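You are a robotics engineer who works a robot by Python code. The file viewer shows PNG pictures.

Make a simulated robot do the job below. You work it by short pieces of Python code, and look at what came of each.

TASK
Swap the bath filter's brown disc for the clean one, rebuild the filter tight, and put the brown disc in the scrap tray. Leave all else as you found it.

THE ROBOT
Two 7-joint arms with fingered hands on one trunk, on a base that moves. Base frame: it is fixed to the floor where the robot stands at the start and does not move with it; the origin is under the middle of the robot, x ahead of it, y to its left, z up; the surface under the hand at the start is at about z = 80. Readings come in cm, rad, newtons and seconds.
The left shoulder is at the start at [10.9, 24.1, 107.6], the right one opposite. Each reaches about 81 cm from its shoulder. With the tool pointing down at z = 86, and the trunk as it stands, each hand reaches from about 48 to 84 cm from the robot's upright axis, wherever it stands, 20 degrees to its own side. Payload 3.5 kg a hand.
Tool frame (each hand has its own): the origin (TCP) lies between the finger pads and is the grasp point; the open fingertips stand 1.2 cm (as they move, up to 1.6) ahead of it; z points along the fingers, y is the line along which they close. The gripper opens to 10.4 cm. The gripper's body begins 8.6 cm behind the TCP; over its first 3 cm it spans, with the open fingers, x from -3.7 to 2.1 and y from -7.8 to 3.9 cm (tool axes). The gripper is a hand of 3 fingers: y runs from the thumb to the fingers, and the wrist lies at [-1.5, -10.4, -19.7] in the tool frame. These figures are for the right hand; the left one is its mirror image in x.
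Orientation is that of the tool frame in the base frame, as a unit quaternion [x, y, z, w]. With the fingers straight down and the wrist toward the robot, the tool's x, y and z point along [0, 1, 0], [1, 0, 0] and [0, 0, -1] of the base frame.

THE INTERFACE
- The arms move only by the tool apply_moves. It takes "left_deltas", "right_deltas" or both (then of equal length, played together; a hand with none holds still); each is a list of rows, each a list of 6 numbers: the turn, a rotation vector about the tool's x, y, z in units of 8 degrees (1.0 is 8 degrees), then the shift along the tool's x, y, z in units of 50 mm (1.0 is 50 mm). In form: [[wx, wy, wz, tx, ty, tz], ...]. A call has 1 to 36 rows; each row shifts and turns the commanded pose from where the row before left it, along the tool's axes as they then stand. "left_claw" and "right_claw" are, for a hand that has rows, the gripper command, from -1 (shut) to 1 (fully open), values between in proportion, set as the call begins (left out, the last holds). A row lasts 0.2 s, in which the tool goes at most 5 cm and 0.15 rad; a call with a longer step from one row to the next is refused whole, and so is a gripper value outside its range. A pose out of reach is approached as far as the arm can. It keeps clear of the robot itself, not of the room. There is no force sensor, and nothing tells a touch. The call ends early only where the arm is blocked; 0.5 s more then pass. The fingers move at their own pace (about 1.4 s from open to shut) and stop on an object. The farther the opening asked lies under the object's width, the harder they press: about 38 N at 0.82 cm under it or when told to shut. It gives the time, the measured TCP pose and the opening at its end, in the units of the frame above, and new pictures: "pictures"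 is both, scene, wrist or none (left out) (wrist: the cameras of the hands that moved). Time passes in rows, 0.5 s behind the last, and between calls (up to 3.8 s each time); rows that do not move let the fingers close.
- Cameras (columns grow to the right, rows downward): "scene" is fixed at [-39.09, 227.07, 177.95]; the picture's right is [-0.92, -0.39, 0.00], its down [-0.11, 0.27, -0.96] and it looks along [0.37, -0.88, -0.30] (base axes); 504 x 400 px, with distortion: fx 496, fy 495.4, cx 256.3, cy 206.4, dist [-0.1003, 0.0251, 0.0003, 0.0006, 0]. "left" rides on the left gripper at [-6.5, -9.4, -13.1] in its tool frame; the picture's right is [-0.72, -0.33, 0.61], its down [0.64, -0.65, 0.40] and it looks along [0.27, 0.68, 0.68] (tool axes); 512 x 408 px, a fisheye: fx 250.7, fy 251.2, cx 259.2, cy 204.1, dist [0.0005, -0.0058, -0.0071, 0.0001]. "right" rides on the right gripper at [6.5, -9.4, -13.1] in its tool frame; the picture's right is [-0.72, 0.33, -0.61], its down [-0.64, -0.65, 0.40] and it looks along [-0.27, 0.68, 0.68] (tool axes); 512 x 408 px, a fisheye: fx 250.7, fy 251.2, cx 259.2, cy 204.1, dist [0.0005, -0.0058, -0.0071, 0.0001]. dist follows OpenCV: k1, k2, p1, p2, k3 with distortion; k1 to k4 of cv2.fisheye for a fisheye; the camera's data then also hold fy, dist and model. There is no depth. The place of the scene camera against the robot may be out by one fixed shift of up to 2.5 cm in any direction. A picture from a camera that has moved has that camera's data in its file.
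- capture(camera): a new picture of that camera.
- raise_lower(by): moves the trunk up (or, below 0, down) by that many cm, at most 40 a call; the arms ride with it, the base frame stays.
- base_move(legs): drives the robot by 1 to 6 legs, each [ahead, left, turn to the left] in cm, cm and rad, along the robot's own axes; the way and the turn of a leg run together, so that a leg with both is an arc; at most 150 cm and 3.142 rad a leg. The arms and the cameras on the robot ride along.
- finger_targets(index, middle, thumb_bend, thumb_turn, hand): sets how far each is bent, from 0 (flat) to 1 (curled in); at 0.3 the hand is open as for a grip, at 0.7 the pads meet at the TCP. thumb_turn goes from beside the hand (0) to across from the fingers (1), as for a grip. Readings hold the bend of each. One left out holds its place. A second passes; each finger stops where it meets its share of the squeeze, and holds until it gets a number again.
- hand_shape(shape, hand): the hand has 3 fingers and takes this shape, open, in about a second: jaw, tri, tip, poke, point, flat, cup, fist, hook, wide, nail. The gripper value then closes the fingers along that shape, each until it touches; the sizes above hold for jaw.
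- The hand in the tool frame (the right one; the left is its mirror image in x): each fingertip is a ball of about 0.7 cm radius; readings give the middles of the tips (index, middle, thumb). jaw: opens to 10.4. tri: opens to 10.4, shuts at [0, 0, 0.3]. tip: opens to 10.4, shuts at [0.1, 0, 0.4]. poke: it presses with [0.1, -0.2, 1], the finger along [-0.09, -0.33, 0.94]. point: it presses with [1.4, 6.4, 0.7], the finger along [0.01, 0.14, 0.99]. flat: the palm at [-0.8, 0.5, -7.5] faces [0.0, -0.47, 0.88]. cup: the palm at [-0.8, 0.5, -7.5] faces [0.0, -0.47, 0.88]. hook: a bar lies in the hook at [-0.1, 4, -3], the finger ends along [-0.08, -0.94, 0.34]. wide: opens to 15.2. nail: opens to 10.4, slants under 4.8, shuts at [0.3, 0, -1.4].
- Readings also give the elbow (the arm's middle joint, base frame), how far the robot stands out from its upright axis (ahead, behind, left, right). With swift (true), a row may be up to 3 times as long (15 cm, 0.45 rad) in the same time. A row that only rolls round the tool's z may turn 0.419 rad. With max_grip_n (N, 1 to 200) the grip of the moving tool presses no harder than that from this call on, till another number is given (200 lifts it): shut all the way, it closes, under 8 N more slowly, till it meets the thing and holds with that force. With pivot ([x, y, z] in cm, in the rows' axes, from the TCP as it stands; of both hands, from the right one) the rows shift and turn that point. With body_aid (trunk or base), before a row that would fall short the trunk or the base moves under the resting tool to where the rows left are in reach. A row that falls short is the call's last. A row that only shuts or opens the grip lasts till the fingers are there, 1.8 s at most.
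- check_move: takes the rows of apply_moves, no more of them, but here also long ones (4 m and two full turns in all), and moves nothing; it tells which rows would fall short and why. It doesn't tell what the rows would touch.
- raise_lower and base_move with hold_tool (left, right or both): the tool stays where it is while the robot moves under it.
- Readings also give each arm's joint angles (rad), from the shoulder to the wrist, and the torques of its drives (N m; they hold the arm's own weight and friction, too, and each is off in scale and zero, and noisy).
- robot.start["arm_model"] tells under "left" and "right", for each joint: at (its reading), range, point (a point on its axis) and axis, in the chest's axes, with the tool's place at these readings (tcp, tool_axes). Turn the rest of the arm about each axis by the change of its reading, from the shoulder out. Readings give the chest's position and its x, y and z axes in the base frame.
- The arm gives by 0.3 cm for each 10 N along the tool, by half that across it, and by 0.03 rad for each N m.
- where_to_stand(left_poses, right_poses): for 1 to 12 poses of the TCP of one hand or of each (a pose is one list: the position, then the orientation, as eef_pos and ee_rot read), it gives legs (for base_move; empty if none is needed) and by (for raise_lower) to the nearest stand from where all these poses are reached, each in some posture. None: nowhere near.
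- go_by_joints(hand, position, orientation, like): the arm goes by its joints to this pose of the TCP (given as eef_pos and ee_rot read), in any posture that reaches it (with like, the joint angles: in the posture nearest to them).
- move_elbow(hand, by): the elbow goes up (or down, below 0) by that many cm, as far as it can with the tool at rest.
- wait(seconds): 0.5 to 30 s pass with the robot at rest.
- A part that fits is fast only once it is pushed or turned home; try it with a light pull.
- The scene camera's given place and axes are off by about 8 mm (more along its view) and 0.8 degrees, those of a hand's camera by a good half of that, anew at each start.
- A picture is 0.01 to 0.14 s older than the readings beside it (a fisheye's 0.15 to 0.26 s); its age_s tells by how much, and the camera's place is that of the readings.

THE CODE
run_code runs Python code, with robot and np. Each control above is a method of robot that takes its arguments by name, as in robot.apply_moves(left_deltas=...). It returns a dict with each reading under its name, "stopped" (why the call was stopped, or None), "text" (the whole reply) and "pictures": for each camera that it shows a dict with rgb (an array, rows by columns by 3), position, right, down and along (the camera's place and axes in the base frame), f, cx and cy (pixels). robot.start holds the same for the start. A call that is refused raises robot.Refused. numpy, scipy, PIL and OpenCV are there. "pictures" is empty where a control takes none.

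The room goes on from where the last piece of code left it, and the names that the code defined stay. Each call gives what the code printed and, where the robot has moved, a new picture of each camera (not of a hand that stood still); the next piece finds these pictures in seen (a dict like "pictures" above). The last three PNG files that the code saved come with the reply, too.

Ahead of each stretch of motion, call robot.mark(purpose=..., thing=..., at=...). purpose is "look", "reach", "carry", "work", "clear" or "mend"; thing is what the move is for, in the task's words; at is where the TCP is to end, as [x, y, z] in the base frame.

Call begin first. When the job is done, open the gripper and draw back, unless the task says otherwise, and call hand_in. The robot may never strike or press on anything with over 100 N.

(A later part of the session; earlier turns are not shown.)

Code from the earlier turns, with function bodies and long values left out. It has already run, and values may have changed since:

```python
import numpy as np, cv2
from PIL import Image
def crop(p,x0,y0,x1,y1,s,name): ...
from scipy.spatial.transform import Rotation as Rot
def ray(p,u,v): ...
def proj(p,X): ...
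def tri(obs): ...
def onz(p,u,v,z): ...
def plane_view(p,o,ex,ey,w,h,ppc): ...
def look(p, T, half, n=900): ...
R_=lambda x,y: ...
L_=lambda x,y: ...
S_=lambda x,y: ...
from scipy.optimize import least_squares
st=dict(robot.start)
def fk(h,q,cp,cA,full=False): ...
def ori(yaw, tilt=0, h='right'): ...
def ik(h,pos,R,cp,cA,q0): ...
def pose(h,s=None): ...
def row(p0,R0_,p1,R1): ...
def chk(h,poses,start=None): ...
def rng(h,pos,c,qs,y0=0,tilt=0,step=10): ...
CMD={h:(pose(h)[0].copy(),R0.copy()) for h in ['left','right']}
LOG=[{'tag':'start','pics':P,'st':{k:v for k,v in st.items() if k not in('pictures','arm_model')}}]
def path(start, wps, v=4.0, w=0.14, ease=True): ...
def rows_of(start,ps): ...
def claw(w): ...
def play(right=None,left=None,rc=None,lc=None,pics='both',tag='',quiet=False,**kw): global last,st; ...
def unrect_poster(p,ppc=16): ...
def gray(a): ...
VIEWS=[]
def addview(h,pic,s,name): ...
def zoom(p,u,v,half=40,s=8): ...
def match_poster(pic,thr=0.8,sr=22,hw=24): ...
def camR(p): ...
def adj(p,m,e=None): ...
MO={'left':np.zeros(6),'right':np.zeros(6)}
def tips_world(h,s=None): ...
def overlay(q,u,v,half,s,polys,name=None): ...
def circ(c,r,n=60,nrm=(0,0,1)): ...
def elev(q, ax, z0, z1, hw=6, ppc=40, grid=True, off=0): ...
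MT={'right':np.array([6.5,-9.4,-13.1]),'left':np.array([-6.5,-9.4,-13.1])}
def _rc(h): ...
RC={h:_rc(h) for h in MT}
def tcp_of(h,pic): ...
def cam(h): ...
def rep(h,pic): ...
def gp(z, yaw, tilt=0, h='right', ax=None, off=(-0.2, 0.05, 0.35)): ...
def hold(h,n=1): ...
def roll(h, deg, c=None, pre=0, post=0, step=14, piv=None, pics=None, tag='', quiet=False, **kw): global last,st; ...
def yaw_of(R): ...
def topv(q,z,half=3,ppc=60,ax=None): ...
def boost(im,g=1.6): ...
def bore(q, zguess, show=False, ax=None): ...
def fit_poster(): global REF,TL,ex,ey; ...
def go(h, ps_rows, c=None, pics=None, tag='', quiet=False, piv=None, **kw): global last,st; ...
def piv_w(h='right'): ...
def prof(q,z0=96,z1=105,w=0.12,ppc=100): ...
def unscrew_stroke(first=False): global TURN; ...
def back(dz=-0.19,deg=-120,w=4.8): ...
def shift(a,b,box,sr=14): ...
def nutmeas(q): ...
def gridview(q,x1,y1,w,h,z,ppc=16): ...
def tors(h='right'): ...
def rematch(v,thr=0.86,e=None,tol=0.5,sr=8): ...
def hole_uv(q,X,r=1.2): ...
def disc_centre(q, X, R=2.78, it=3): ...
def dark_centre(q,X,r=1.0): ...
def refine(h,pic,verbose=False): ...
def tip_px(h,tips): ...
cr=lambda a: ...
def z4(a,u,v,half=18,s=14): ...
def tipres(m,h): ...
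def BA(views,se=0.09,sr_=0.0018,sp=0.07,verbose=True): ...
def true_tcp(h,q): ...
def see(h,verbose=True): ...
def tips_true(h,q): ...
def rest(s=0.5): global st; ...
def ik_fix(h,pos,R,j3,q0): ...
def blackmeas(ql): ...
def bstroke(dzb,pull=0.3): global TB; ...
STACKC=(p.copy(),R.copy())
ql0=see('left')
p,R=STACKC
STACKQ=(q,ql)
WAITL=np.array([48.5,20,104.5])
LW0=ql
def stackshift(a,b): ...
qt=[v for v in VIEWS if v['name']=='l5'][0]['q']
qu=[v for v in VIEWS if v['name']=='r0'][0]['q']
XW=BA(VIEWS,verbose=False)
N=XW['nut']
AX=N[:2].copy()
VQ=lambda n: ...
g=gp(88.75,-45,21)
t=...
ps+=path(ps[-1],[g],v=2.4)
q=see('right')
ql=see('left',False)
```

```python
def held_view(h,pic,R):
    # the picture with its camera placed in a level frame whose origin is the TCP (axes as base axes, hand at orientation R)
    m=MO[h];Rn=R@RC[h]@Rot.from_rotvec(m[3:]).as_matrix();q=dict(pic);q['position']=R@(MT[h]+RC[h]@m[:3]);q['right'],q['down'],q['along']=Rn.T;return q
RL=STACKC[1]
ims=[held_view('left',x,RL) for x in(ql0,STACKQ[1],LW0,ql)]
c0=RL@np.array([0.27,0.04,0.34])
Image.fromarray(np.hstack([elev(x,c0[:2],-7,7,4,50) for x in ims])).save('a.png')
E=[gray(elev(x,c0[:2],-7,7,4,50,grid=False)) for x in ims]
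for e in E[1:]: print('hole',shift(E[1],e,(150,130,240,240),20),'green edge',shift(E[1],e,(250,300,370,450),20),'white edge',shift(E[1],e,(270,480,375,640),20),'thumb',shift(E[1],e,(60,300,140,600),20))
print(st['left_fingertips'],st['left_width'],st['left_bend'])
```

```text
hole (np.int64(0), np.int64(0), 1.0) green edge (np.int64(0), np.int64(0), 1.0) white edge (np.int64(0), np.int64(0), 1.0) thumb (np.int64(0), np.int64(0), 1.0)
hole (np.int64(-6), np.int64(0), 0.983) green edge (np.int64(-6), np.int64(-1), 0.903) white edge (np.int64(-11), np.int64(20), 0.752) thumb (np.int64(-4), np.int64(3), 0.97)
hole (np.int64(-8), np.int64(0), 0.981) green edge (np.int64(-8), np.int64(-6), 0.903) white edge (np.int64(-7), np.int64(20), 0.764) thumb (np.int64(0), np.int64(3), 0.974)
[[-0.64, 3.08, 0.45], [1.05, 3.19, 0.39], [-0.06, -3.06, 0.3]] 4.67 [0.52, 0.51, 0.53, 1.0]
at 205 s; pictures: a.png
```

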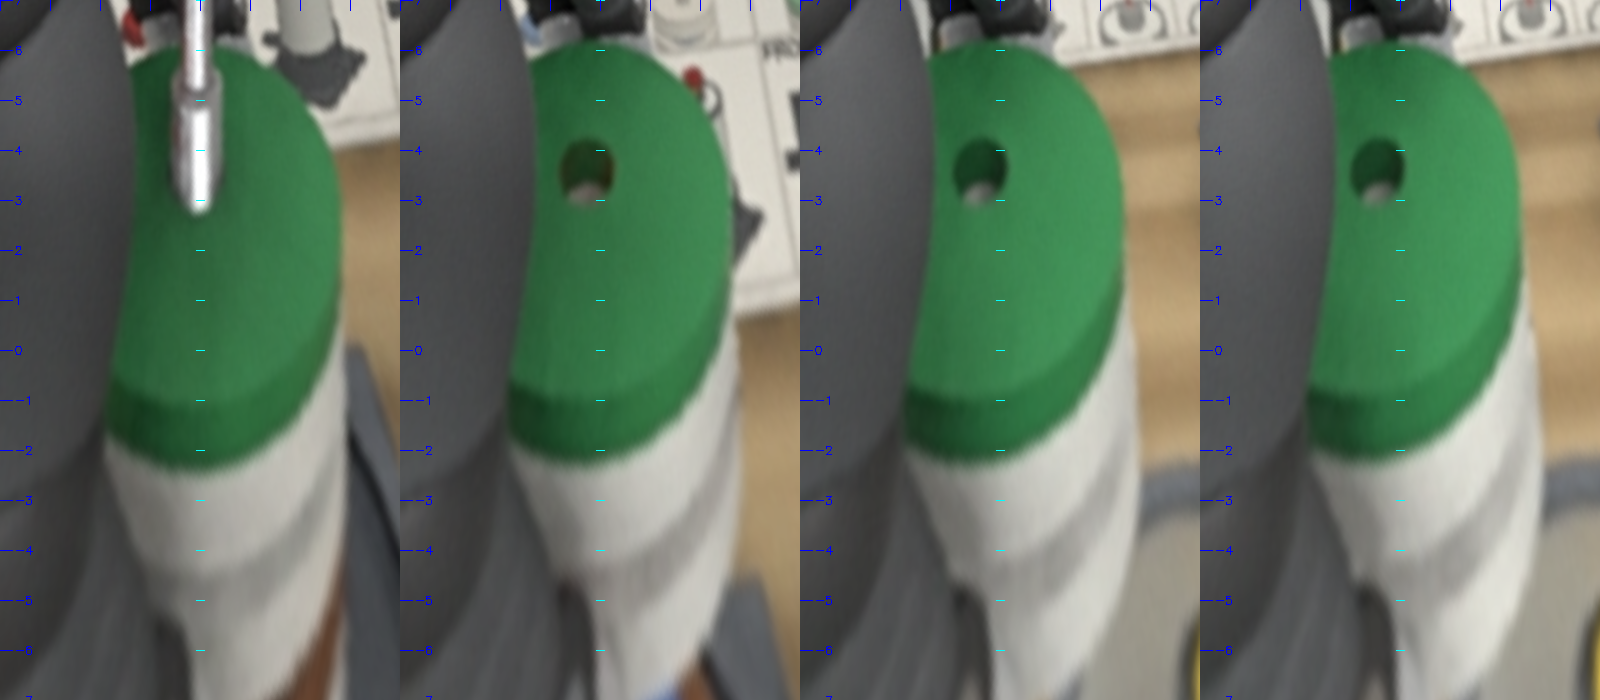

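```python
def stack_hole(pic):
    x=held_view('left',pic,RL);im=topv(x,c0[2]+4.03,1.6,100,c0[:2]).astype(float)
    g=im[...,1]-0.5*(im[...,0]+im[...,2]);lum=im.mean(2)
    m=((g<0.62*np.median(g[60:260,160:300]))&(np.hypot(*np.meshgrid(np.arange(320)-150,np.arange(320)-150))<125)).astype(np.uint8)
    m=cv2.morphologyEx(m,cv2.MORPH_OPEN,np.ones((9,9),np.uint8))
    return im.astype(np.uint8)
def sh(pic):
    e=gray(elev(held_view('left',pic,RL),c0[:2],-7,7,4,100,grid=False));e0=gray(elev(held_view('left',STACKQ[1],RL),c0[:2],-7,7,4,100,grid=False))
    s=shift(e0,e,(305,265,445,425),60);return 'stack hole',round(s[0]/100-0.24,2),round(s[1]/100,2),s[2],'t',st['clock']
print(sh(ql))
p,R=CMD['right'];p=p+[0.03,0.03,0.03];BROWNC=(p.copy(),R.copy())
r=play(right=[(p,R)]*7,rc=-1,tag='grip brown',pics=None,max_grip_n=10)
q0=see('right');print(q0['R'].T@(np.r_[AX,88.75]-q0['tcp']));BROWNQ=q0
robot.mark(purpose='carry',thing='brown disc, with its spacer, to the scrap tray',at=[56.4,-25,81.6])
assert 4.4<st['right_width']<6
r=play(right=[(p+[0,0,d],R) for d in(0.4,1.2,2.7,4.5,6.5,8.5,10,10.8,10.8)],tag='lift',pics='both');print(tors())
q=see('right');ql=see('left',False);print(sh(ql))
RR=BROWNC[1];cr0=RR@(q0['R'].T@(np.r_[AX,88.75]-q0['tcp']))
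Image.fromarray(np.hstack([elev(held_view('right',x,RR),cr0[:2],-8,6,4,50) for x in(q0,q)]+[elev(ql,AX,92,106,5,50)])).save('a.png')
```

```text
('stack hole', np.float64(-0.41), np.float64(-0.01), 0.977, 't', 204.8)
grip brown right n 7 pos [60.73 -8.   89.14] err [-0.18 -0.16 -0.04] rot [-0.2 -0.1  0.2] w 4.8 [[0.59, 3.24, 0.43], [-1.06, 3.1, 0.41], [-0.02, -3.35, 0.25]]
refine 26 [0.09 0.01 0.09] [-0.04 -0.1   0.07]
 true right [60.86 -7.95 89.14] minus cmd [-0.06 -0.11 -0.04] [-0.23  0.    0.07]
[-0.12336806  0.00971397  0.36613953]
lift right n 9 pos [60.87 -7.97 99.99] err [-0.04 -0.13  0.01] rot [-0.1 -0.   0.1] w 4.78 [[0.59, 3.24, 0.43], [-1.06, 3.1, 0.41], [-0.02, -3.35, 0.25]]
[15.63, 1.74, 5.82, -1.64, -1.01, -0.05, 0.15]
refine 37 [ 0.15 -0.06 -0.11] [-0.1  -0.12  0.04]
 true right [60.83 -8.03 99.84] minus cmd [-0.09 -0.19 -0.13] [-0.2  -0.09  0.11]
('stack hole', np.float64(0.36), np.float64(-0.6), 0.543, 't', 209.8)
at 210 s; pictures: scene, right, left, a.png
```

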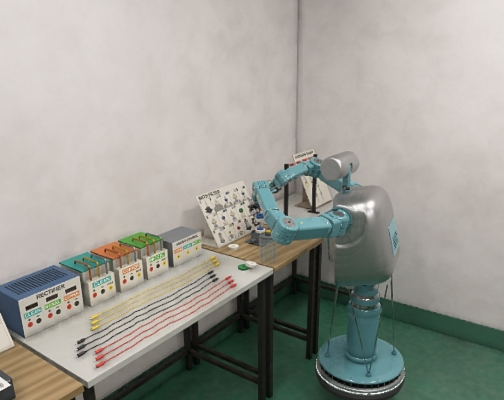

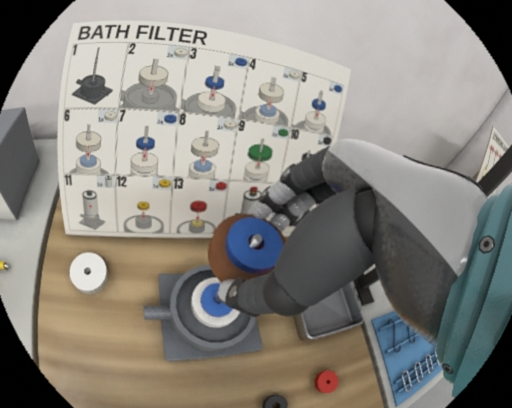

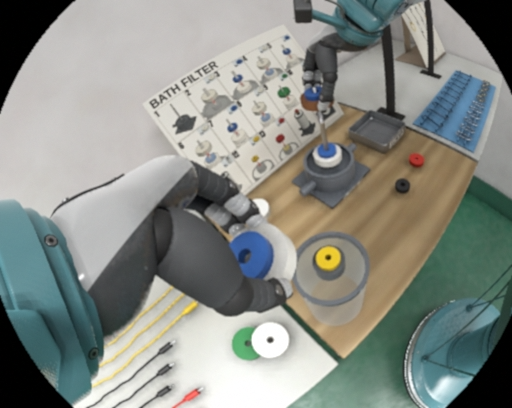

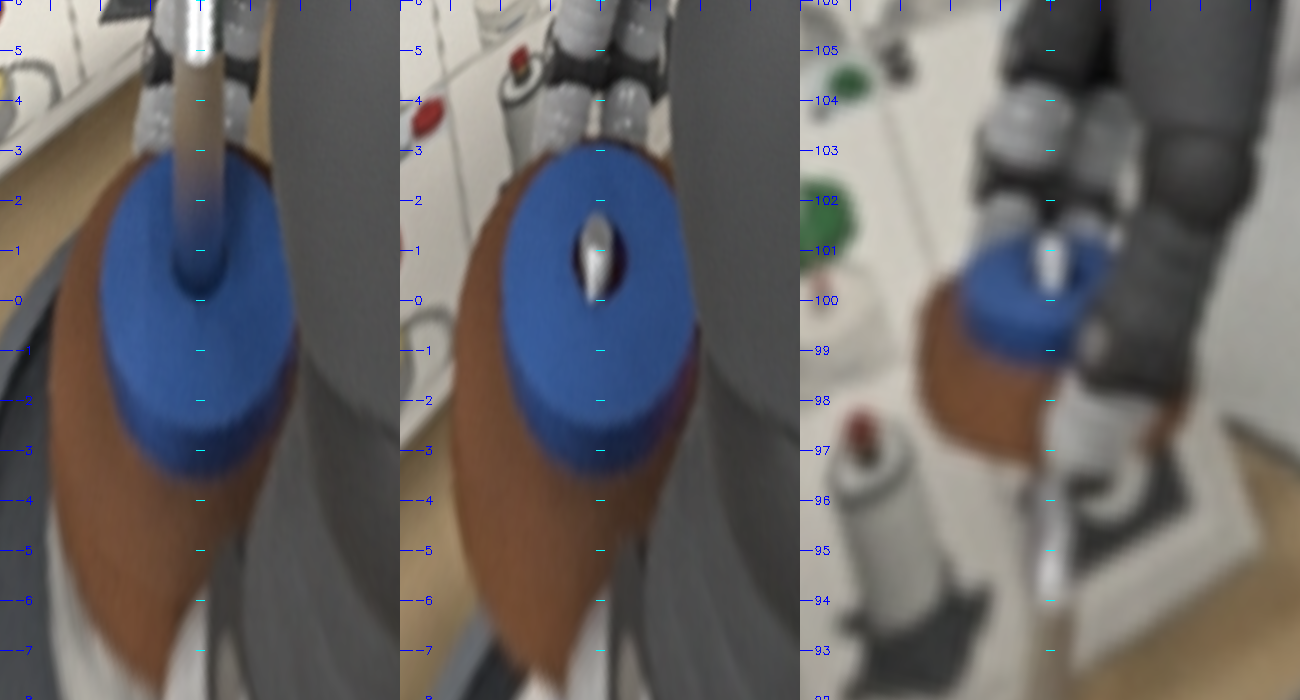

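```python
print(st['left_fingertips'],st['left_width'],st['left_bend'],st['left_eef_pos'])
Image.fromarray(np.hstack([zoom(LW0,255,285,85,4),zoom(ql,255,285,85,4)])).save('a.png')
x=held_view('left',ql,RL)
Image.fromarray(np.hstack([elev(x,c0[:2],-8,6,4,60),topv(x,c0[2]+0.8,4.2,100,c0[:2])])).save('b.png')
Image.fromarray(gridview(ql,70,45,36,34,81,30)).save('c.png')
```

```text
[[-0.64, 2.62, 0.39], [1.08, 2.92, 0.4], [-0.05, -2.72, 0.29]] 4.07 [0.56, 0.53, 0.54, 1.0] [48.49, 19.87, 104.44]
at 210 s; pictures: a.png, b.png, c.png
```

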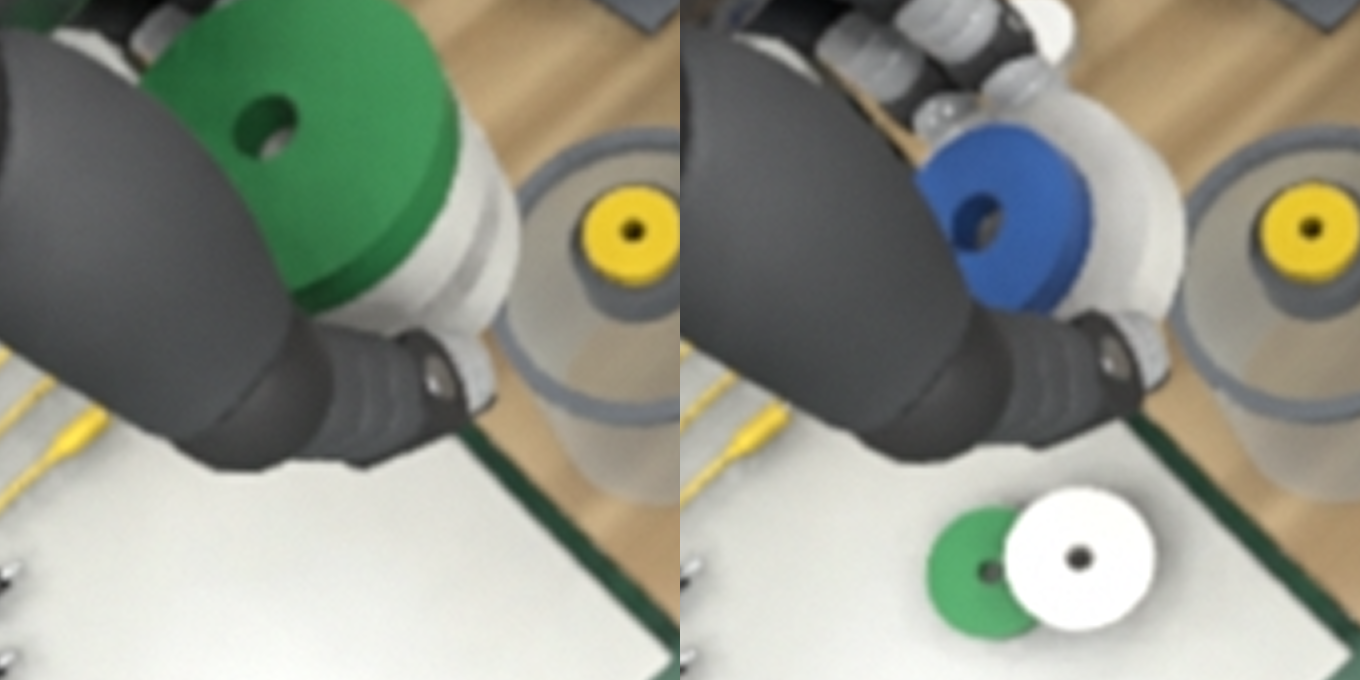

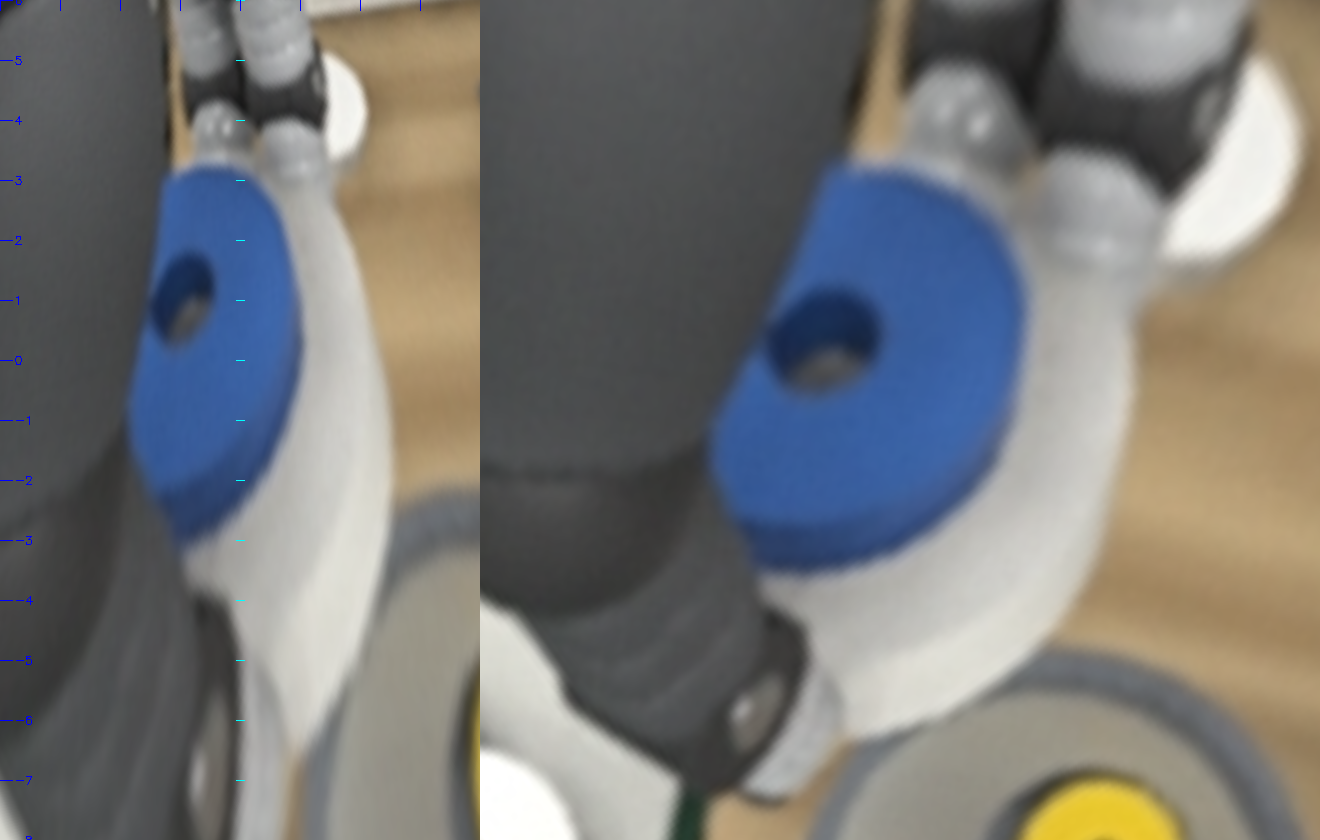

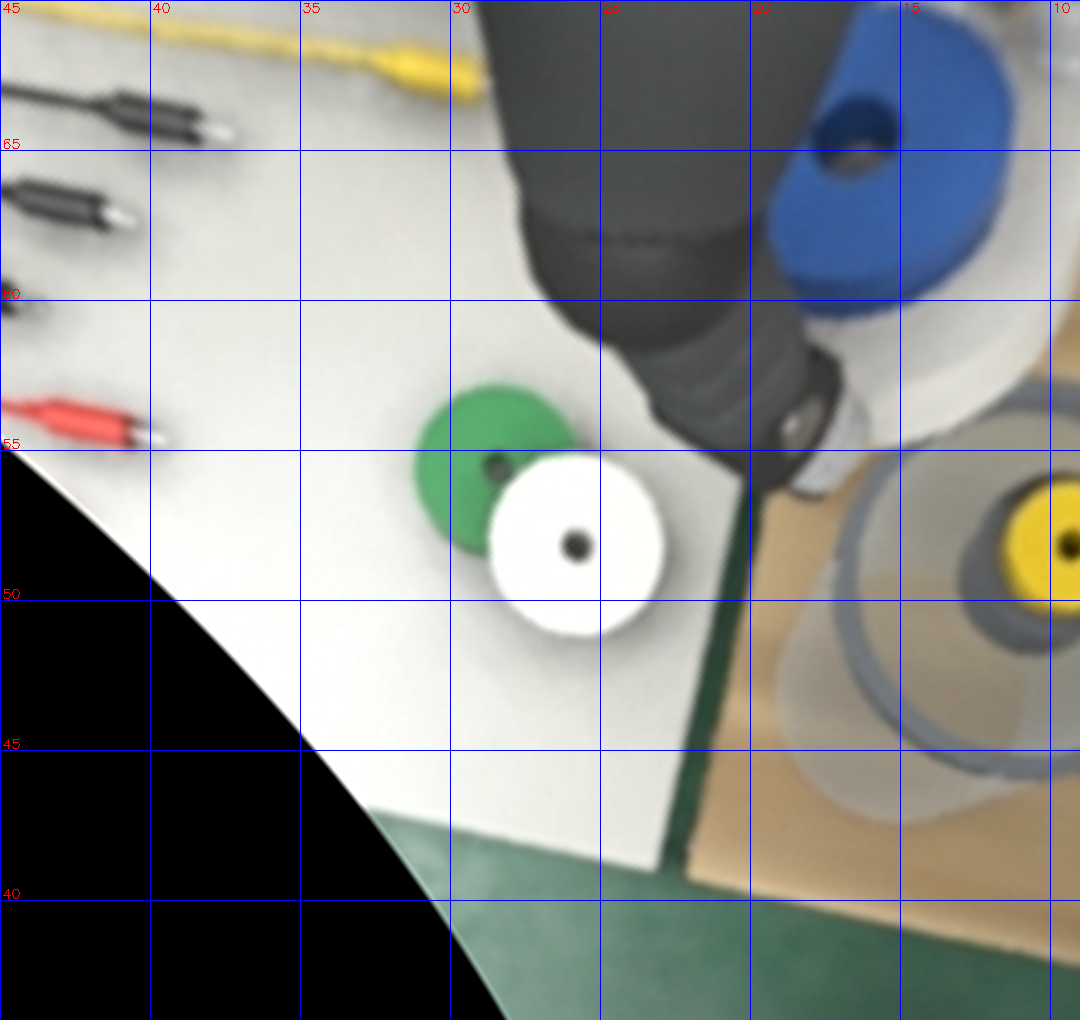

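```python
for L in LOG[-7:]: print(L['tag'],L['st']['clock'],L['st']['left_width'],L['st']['left_fingertips'],L['st']['left_bend'],L['st']['left_joint torques'])
def fit_circle_pts(q,uv,r,c,n,fix_n=False):
    # circle of radius r through the picked pixels; returns centre and normal
    D=np.array([ray(q,*u) for u in uv]);o=q['position']
    def unp(x):
        nn=np.array([x[3],x[4],1.]) if not fix_n else np.array(n,float);return x[:3],nn/np.linalg.norm(nn)
    def f(x):
        cc,nn=unp(x);t=((cc-o)@nn)/(D@nn);X=o+D*t[:,None];return np.linalg.norm(X-cc,axis=1)-r
    x0=np.r_[c,np.array(n[:2])/n[2]] if not fix_n else np.array(c,float)
    s=least_squares(f,x0);return (*unp(s.x),np.abs(s.fun).max())
Image.fromarray(boost(zoom(ql,262,252,45,13),1.3)).save('a.png')
```

```text
grip stack 194.3 4.91 [[-0.62, 3.24, 0.37], [1.11, 3.29, 0.41], [-0.06, -3.06, 0.3]] [0.51, 0.5, 0.52, 1.0] [13.64, -0.42, 6.4, -0.7, -0.07, 0.81, 0.13]
lift 195.5 4.7 [[-0.64, 3.08, 0.45], [1.25, 3.24, 0.35], [-0.06, -3.06, 0.3]] [0.51, 0.51, 0.53, 1.0] [14.14, -2.04, 7.14, -0.22, 0.36, 0.83, 0.09]
lift 197.2 4.72 [[-0.64, 3.08, 0.45], [1.25, 3.24, 0.35], [-0.06, -3.06, 0.3]] [0.51, 0.51, 0.53, 1.0] [14.06, 0.75, 6.26, -1.51, -0.06, 0.87, 0.13]
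stack aside 201.5 4.69 [[-0.64, 3.08, 0.45], [1.05, 3.19, 0.39], [-0.06, -3.06, 0.3]] [0.52, 0.51, 0.53, 1.0] [8.01, -1.84, 6.07, -2.06, 0.02, 0.91, 0.02]
brown pre 204.8 4.67 [[-0.64, 3.08, 0.45], [1.05, 3.19, 0.39], [-0.06, -3.06, 0.3]] [0.52, 0.51, 0.53, 1.0] [8.35, -2.21, 6.24, -2.19, 0.07, 0.88, 0.08]
grip brown 207.8 4.07 [[-0.64, 2.62, 0.39], [1.08, 2.92, 0.4], [-0.05, -2.72, 0.29]] [0.56, 0.53, 0.54, 1.0] [8.29, -2.28, 6.08, -2.48, 0.05, 0.79, 0.07]
lift 209.8 4.07 [[-0.64, 2.62, 0.39], [1.08, 2.92, 0.4], [-0.05, -2.72, 0.29]] [0.56, 0.53, 0.54, 1.0] [8.48, -1.87, 5.96, -2.25, 0.05, 0.82, 0.06]
at 210 s; pictures: a.png
```

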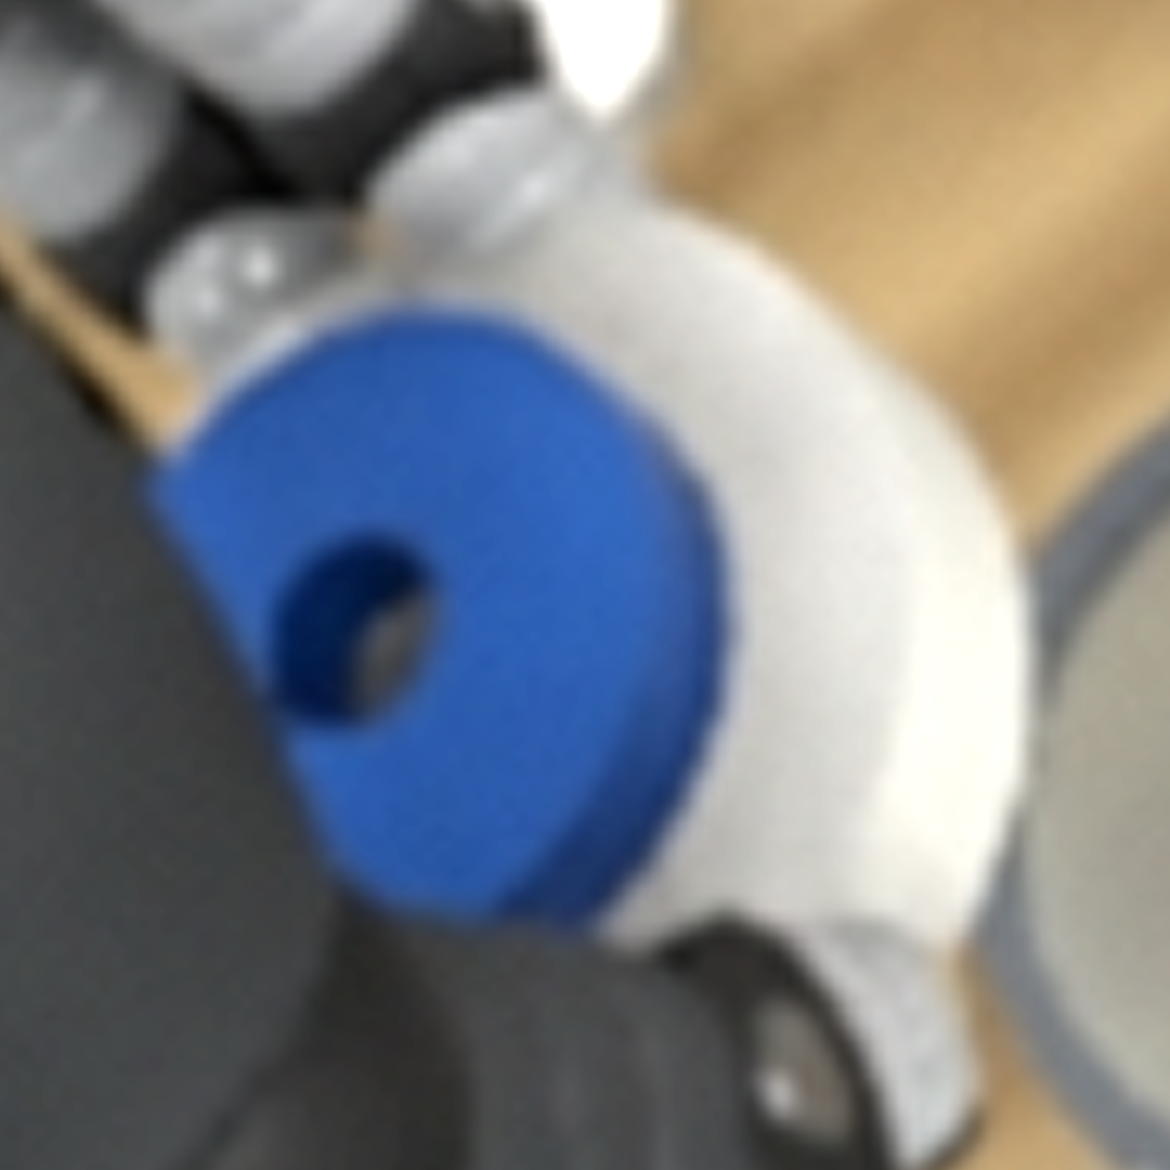

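```python
def U(pts,u0=217,v0=207,s=13): return [(u0+x/s,v0+y/s) for x,y in pts]
def fit_stack(q,items,c,n=(0,0,1),fix_n=False):
    # items: (pixels, radius, offset along the normal); one common axis
    o=q['position'];Ds=[np.array([ray(q,*u) for u in uv]) for uv,_,_ in items]
    def unp(x):
        nn=np.array(n,float) if fix_n else np.array([x[3],x[4],1.]);return x[:3],nn/np.linalg.norm(nn)
    def f(x):
        cc,nn=unp(x);out=[]
        for D,(_,r,hh) in zip(Ds,items):
            c2=cc+hh*nn;t=((c2-o)@nn)/(D@nn);out.append(np.linalg.norm(o+D*t[:,None]-c2,axis=1)-r)
        return np.concatenate(out)
    s=least_squares(f,np.array(c,float) if fix_n else np.r_[c,np.array(n[:2])/n[2]],loss='soft_l1',f_scale=.05);return (*unp(s.x),np.abs(s.fun).mean())
x=held_view('left',ql,RL)
sp=U([(165,465),(230,385),(320,330),(420,308),(520,325),(600,385),(650,470),(660,580),(635,690),(580,800),(500,900)])
spb=U([(735,620),(720,730),(670,840),(610,915)])
ho=U([(275,640),(300,575),(370,535),(430,560),(440,615),(405,695),(330,730),(280,700)])
dt=U([(215,390),(300,325),(400,275),(760,270),(860,380),(915,540),(915,640),(895,760),(860,880)]);db=U([(1030,640),(1020,790),(975,920),(1015,550)])
c1,n1,e1=fit_stack(x,[(sp,1.87,0),(ho,.54,0),(spb,1.87,-.8)],c0+[0,0,1.6],(0,0,1));print('spacer top',RL.T@c1,RL.T@n1,n1,np.degrees(np.arccos(n1[2])),e1)
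c2,n2,e2=fit_stack(x,[(dt,2.78,0),(db,2.78,-1.45)],c0+[0,0,.8],n1);print('disc top',RL.T@c2,RL.T@n2,n2,np.degrees(np.arccos(n2[2])),e2)
c3,n3,e3=fit_stack(x,[(dt,2.78,0),(db,2.78,-1.45)],c0+[0,0,.8],n1,True);print('disc top',RL.T@c3,e3)
overlay(x,262,252,45,10,[(circ(c1,1.87,60,n1),(255,0,0)),(circ(c3,2.78,60,n1),(0,255,0)),(circ(c3-1.45*n1,2.78,60,n1),(0,160,0))],'a.png');
```

```text
spacer top [ 0.64679352 -0.05830064 -1.27844711] [-0.10038488 -0.00778648 -0.99491821] [0.12467143 0.23151022 0.96481089] 15.24486560812854 0.013550083600530073
disc top [ 0.67299132 -0.10511407 -0.41268436] [-1.37723714e-01  5.74222640e-04 -9.90470519e-01] [0.11368565 0.19576088 0.97403965] 13.083890613058937 0.030694332790058655
disc top [ 0.67413686 -0.10172364 -0.38229424] 0.03174855463821326
at 210 s; pictures: a.png
```

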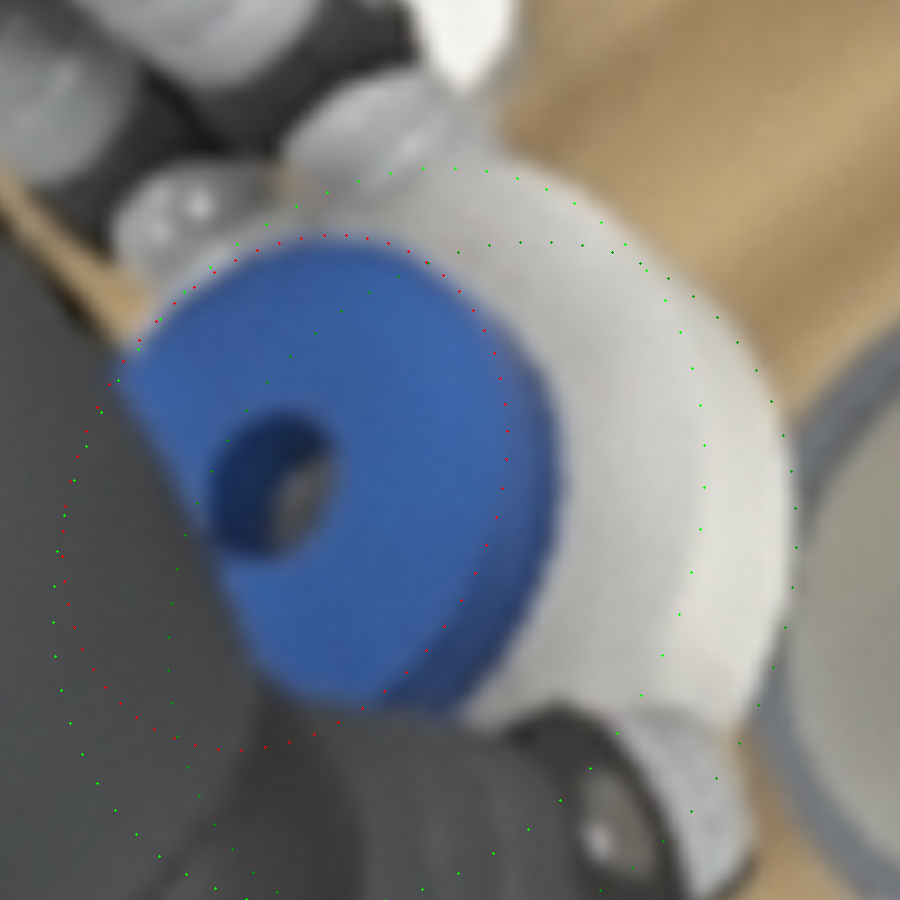

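```python
PD3=np.array([63.,23.]);TRAY=np.array([56.35,-25.05])
offL=np.array([-0.75,-0.1,0.33])
robot.mark(purpose='mend',thing='white disc and spacer in the left hand: level them and set them down; the brown disc goes on to the scrap tray',at=[63,23,83])
Lw=[gp(103.8,-32,7,'left',ax=(51,21),off=offL),gp(99,-38,7,'left',ax=(59.5,23),off=offL),gp(90,-40,7,'left',ax=PD3,off=offL),gp(83,-40,7,'left',ax=PD3,off=offL)]
p,R=CMD['right']
offR=np.array([-0.12,0.01,0.37])
Rw=[(p+[0,0,4.6],R),gp(104,-48,21,ax=(59,-14),off=offR),gp(98,-56,21,ax=(56.5,-23.5),off=offR),gp(91,-56,21,ax=TRAY,off=offR),gp(85.5,-56,21,ax=TRAY,off=offR)]
for h,w in(('left',Lw),('right',Rw)):
    t=chk(h,w,CMD[h])['text'].split('\n')[0];print(t);assert t.startswith('every')
lp=path(CMD['left'],Lw,v=2.6,w=0.09)
rp=path(CMD['right'],Rw[:1],v=2)+path(Rw[0],Rw[1:],v=3)
n=max(len(lp),len(rp))+2
r=play(right=rp+rp[-1:]*(n-len(rp)),left=lp,tag='both down')
q=see('right');ql=see('left')
Image.fromarray(np.hstack([zoom(q,280,260,100,4),zoom(ql,260,260,100,4)])).save('a.png')
Image.fromarray(np.hstack([elev(held_view('right',x,RR),cr0[:2],-8,6,4,50) for x in(q0,q)])).save('b.png')
```

```text
every row is in reach
every row is in reach
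both down right n 18 pos [ 56.33 -25.11  85.7 ] err [ 0.   -0.06 -0.19] rot [-0.1  0.1 -0.3] w 4.75 [[0.58, 3.13, 0.37], [-1.06, 3.1, 0.41], [0.08, -3.38, 0.39]]
both down left n 18 pos [62.73 22.17 83.4 ] err [ 0.11 -0.23 -0.02] rot [ 0.2 -0.2  0. ] w 4.07 [[-0.64, 2.62, 0.39], [1.08, 2.92, 0.4], [-0.05, -2.72, 0.29]]
refine 10 [ 0.09 -0.11 -0.04] [-0.07 -0.13  0.06]
 true right [ 56.27 -25.14  85.71] minus cmd [-0.06 -0.09 -0.18] [-0.1   0.06 -0.32]
refine 27 [ 0.08  0.03 -0.09] [ 0.07  0.12 -0.02]
 true left [62.8  22.13 83.39] minus cmd [ 0.17 -0.27 -0.03] [ 0.2  -0.08  0.  ]
at 214 s; pictures: scene, right, left, a.png, b.png
```

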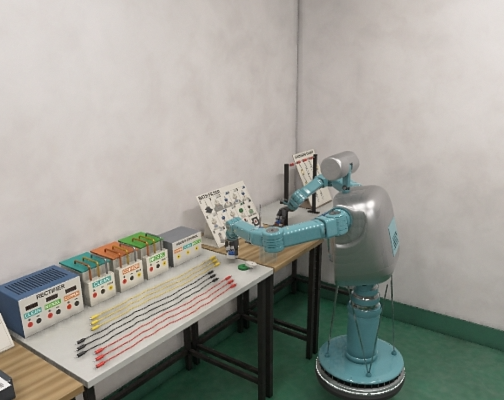

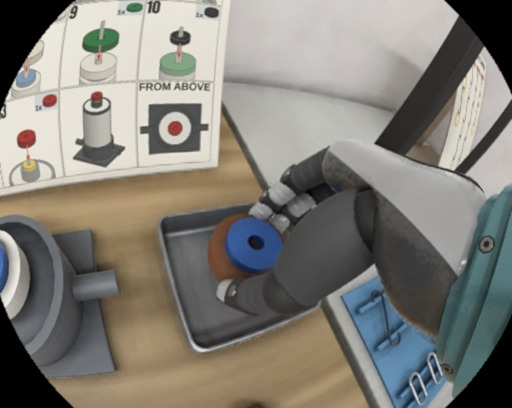

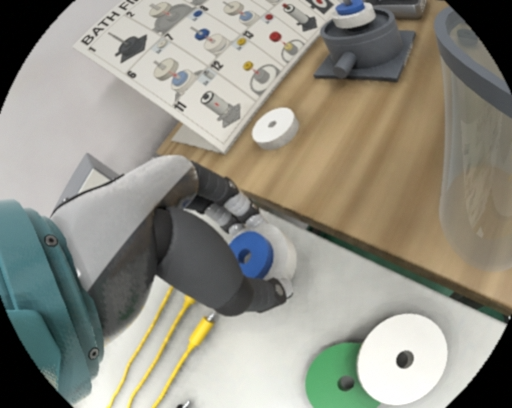

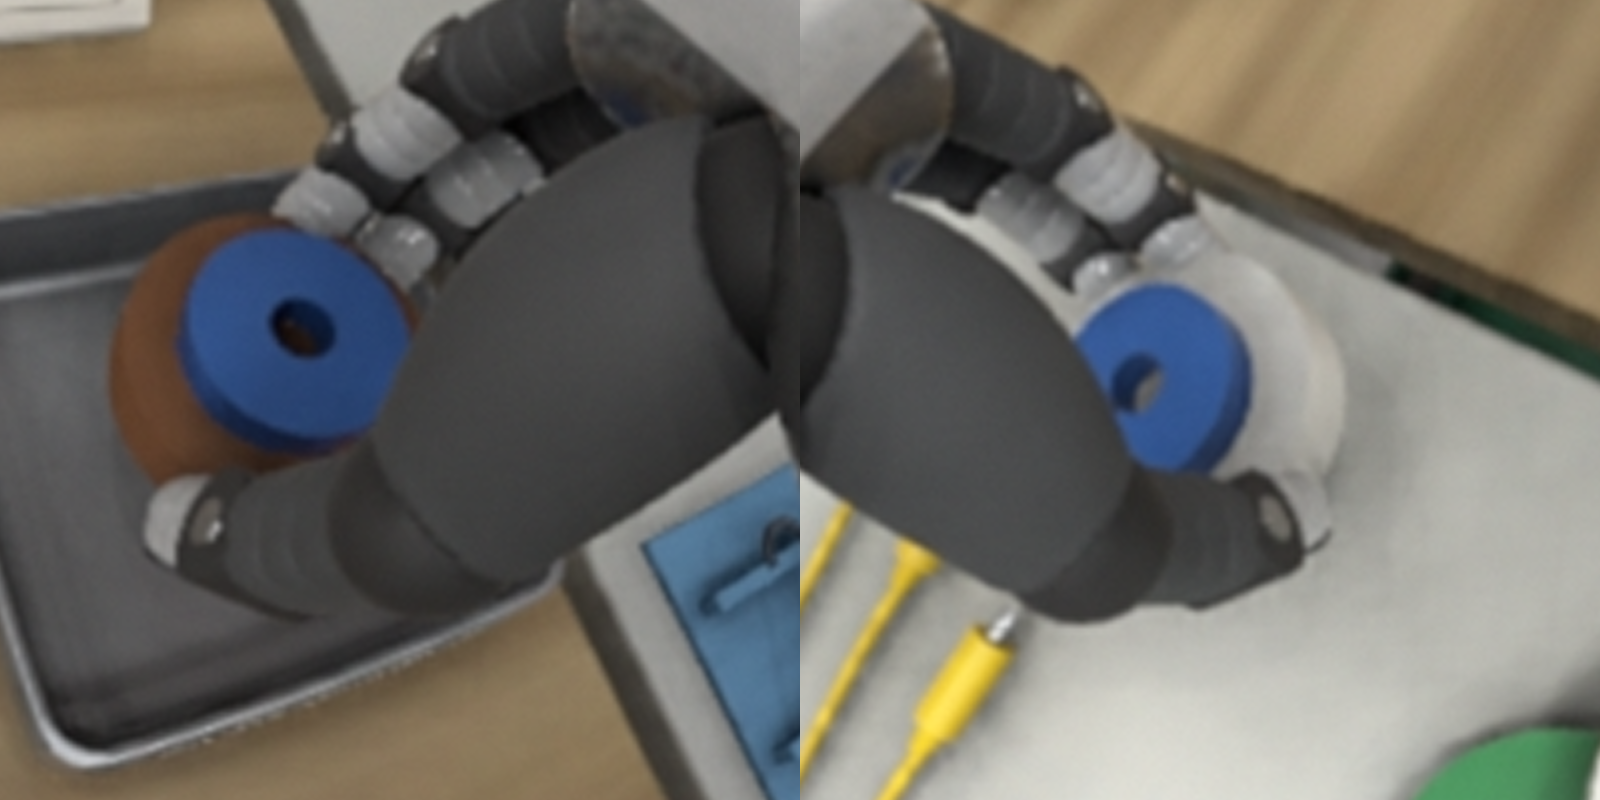

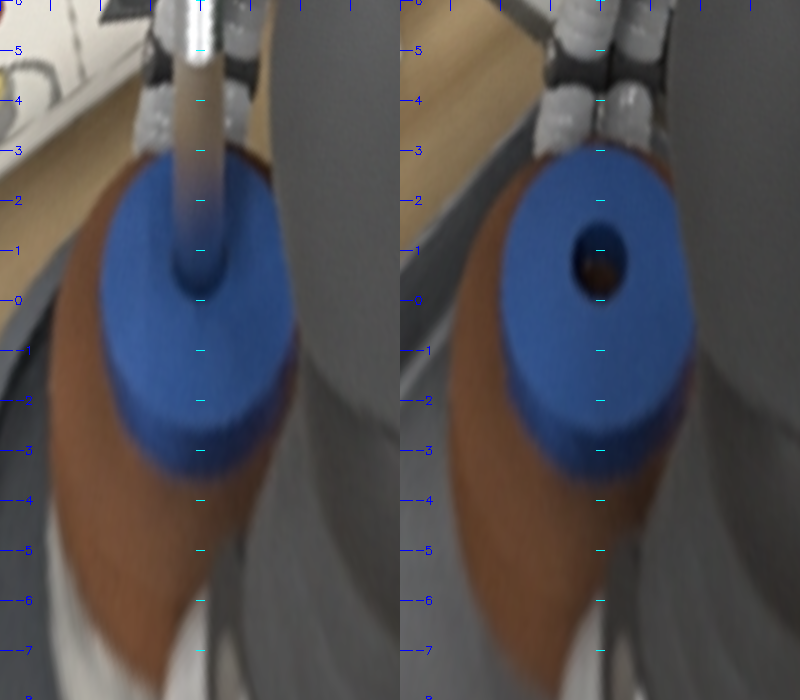

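```python
LD=ql;addview('left',cam('left'),st,'l7');rematch(VIEWS[-1],e=ql['e'])
PB=np.array([56.95,-24.3])
robot.mark(purpose='carry',thing='brown disc into the scrap tray; white disc onto the table',at=gp(81.3,-56,21,ax=PB,off=offR)[0].round(1).tolist())
rp=[gp(z,-56,21,ax=a,off=offR) for z,a in[(84.6,PB-[.2,.2]),(83.2,PB),(82.1,PB),(81.6,PB),(81.3,PB),(81.3,PB),(81.3,PB)]]
lp=[gp(z,-40,7,'left',ax=PD3,off=offL) for z in(82.4,81.7,81.2,80.9,80.7,80.7,80.7)]
print(tors(),tors('left'))
r=play(right=rp,left=lp,tag='set down');print(tors(),tors('left'))
q=see('right');ql=see('left')
Image.fromarray(np.hstack([zoom(q,280,260,100,4),zoom(ql,260,260,100,4)])).save('a.png')
```

```text
[13.05, -1.11, 5.8, -0.63, -0.92, 0.06, 0.14] [12.54, 0.77, 6.64, -0.75, 0.21, 0.66, 0.11]
set down right n 7 pos [ 56.95 -24.36  81.92] err [ 0.02 -0.06  0.23] rot [-0.3 -0.2 -0.3] w 4.73 [[0.58, 3.13, 0.37], [-1.1, 3.02, 0.39], [-0.14, -3.37, 0.3]]
set down left n 7 pos [62.58 22.24 81.28] err [-0.04 -0.16  0.16] rot [-0.  -0.6 -0.1] w 4.07 [[-0.64, 2.62, 0.39], [1.08, 2.92, 0.4], [-0.09, -2.71, 0.31]]
[10.76, -1.13, 3.8, -0.31, 0.03, -0.19, 0.13] [9.97, 0.96, 4.45, -0.54, -0.07, 0.25, 0.15]
refine 7 [ 0.01 -0.1  -0.02] [-0.12 -0.06  0.03]
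 true right [ 56.9  -24.42  82.01] minus cmd [-0.03 -0.12  0.32] [-0.4  -0.15 -0.22]
refine 21 [ 0.02 -0.04  0.03] [-0.03 -0.01  0.03]
 true left [62.83 22.2  81.34] minus cmd [ 0.21 -0.2   0.22] [ 0.03 -0.42  0.09]
at 215 s; pictures: scene, right, left, a.png
```

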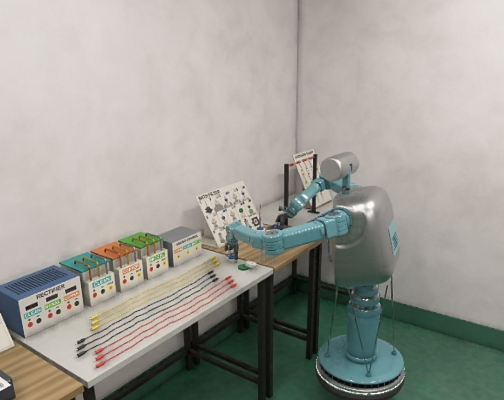

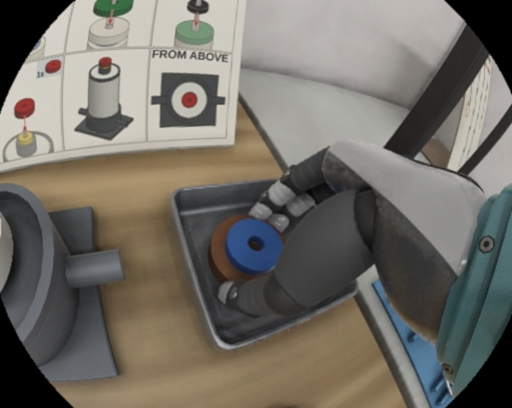

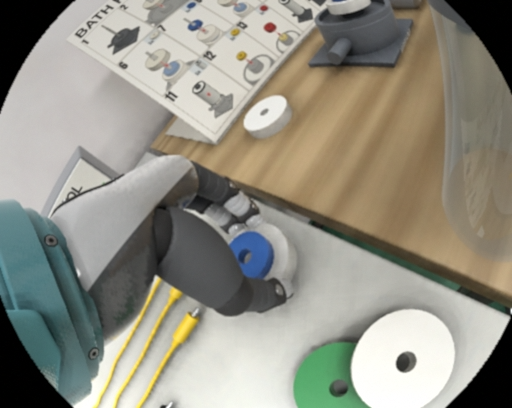

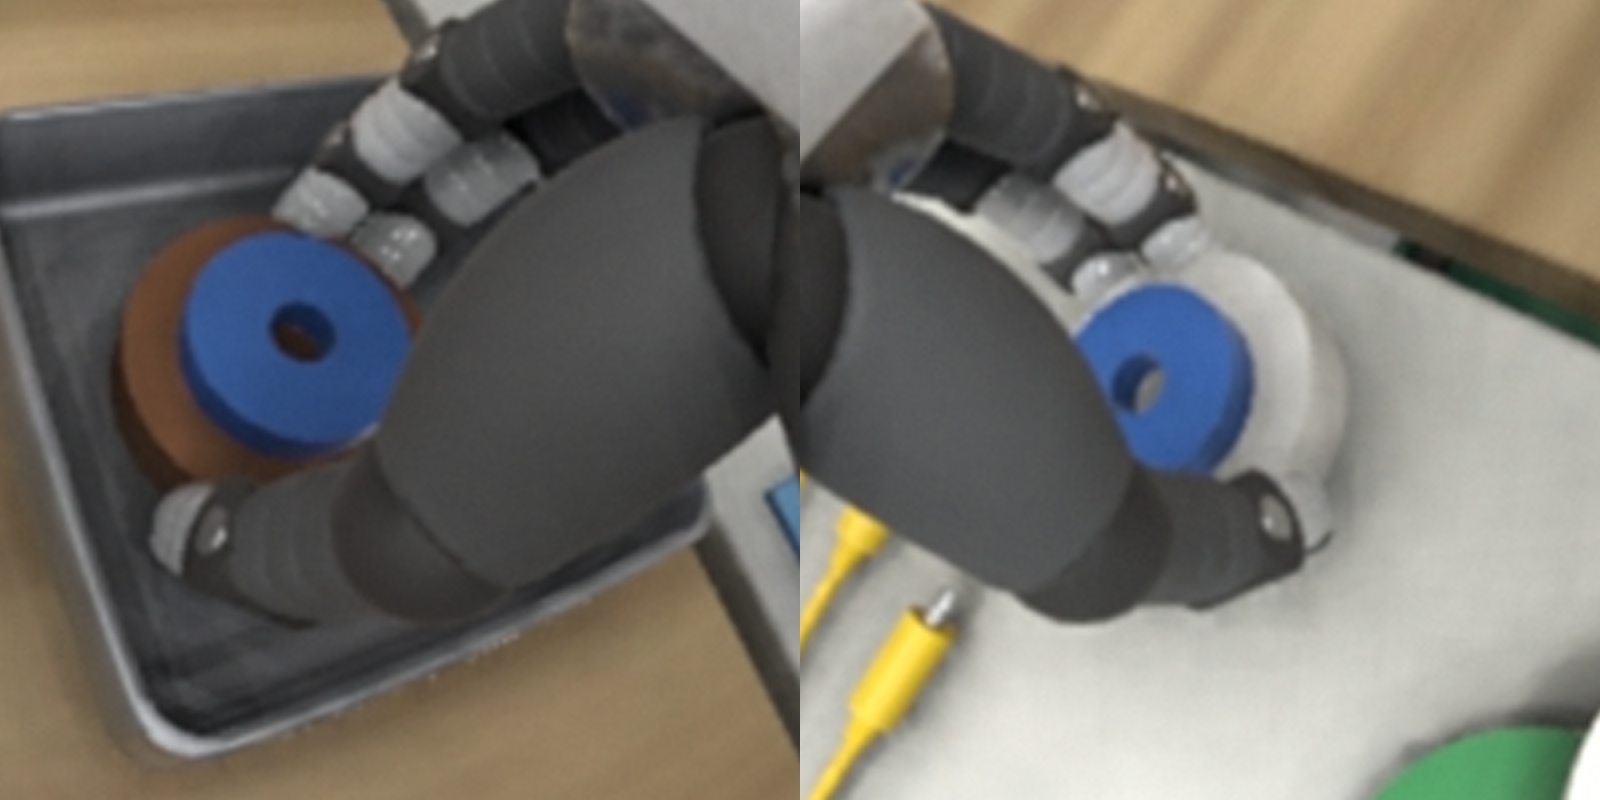

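```python
LD2=ql
robot.mark(purpose='clear',thing='brown disc in the scrap tray, white disc on the table',at=[56.9,-24.3,85])
p,R=CMD['right'];pl_,Rl=CMD['left']
rp=[(p+[0,0,0.35],R)]*3+path((p+[0,0,.35],R),[(p+[0,0,2.2],R),gp(84.6,-56,0,ax=PB,off=(-0.2,0.05,0.35))],v=1.5,w=.12)
lp=[(pl_+[0,0,0.25],Rl)]*3+path((pl_+[0,0,.25],Rl),[(pl_+[0,0,2.5],Rl),gp(86,-40,18,'left',ax=PD3+[0.3,1.0])],v=2,w=.1)
n=max(len(lp),len(rp))+2
r=play(right=rp+rp[-1:]*(n-len(rp)),left=lp,rc=claw(6.1),lc=claw(7.4),tag='release')
q=see('right');ql=see('left')
Image.fromarray(np.hstack([topv(q,82.85,4,90,PB),topv(ql,82.3,4,90,PD3)])).save('a.png')
Image.fromarray(boost(zoom(q,245,262,45,13),1.3)).save('b.png')
```

```text
release right n 11 pos [ 56.91 -24.02  84.91] err [-0.18  0.13 -0.04] rot [ 0.1  0.4 -0.3] w 6.27 [[0.65, 3.84, 0.38], [-1.11, 3.76, 0.44], [0.01, -3.88, 0.34]]
release left n 11 pos [63.3  23.58 86.5 ] err [ 0.09 -0.39  0.11] rot [-0.1  0.1 -0. ] w 7.39 [[-0.63, 4.42, 0.38], [1.17, 4.51, 0.34], [-0.07, -4.51, 0.36]]
refine 5 [ 0.06 -0.11  0.21] [ 0.15 -0.18 -0.17]
 true right [ 57.03 -24.1   85.02] minus cmd [-0.06  0.05  0.07] [ 0.31  0.17 -0.58]
refine 32 [0.11 0.02 0.06] [ 0.05  0.02 -0.02]
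 true left [63.36 23.74 86.61] minus cmd [ 0.15 -0.23  0.21] [ 0.05  0.12 -0.02]
at 218 s; pictures: scene, right, left, a.png, b.png
```

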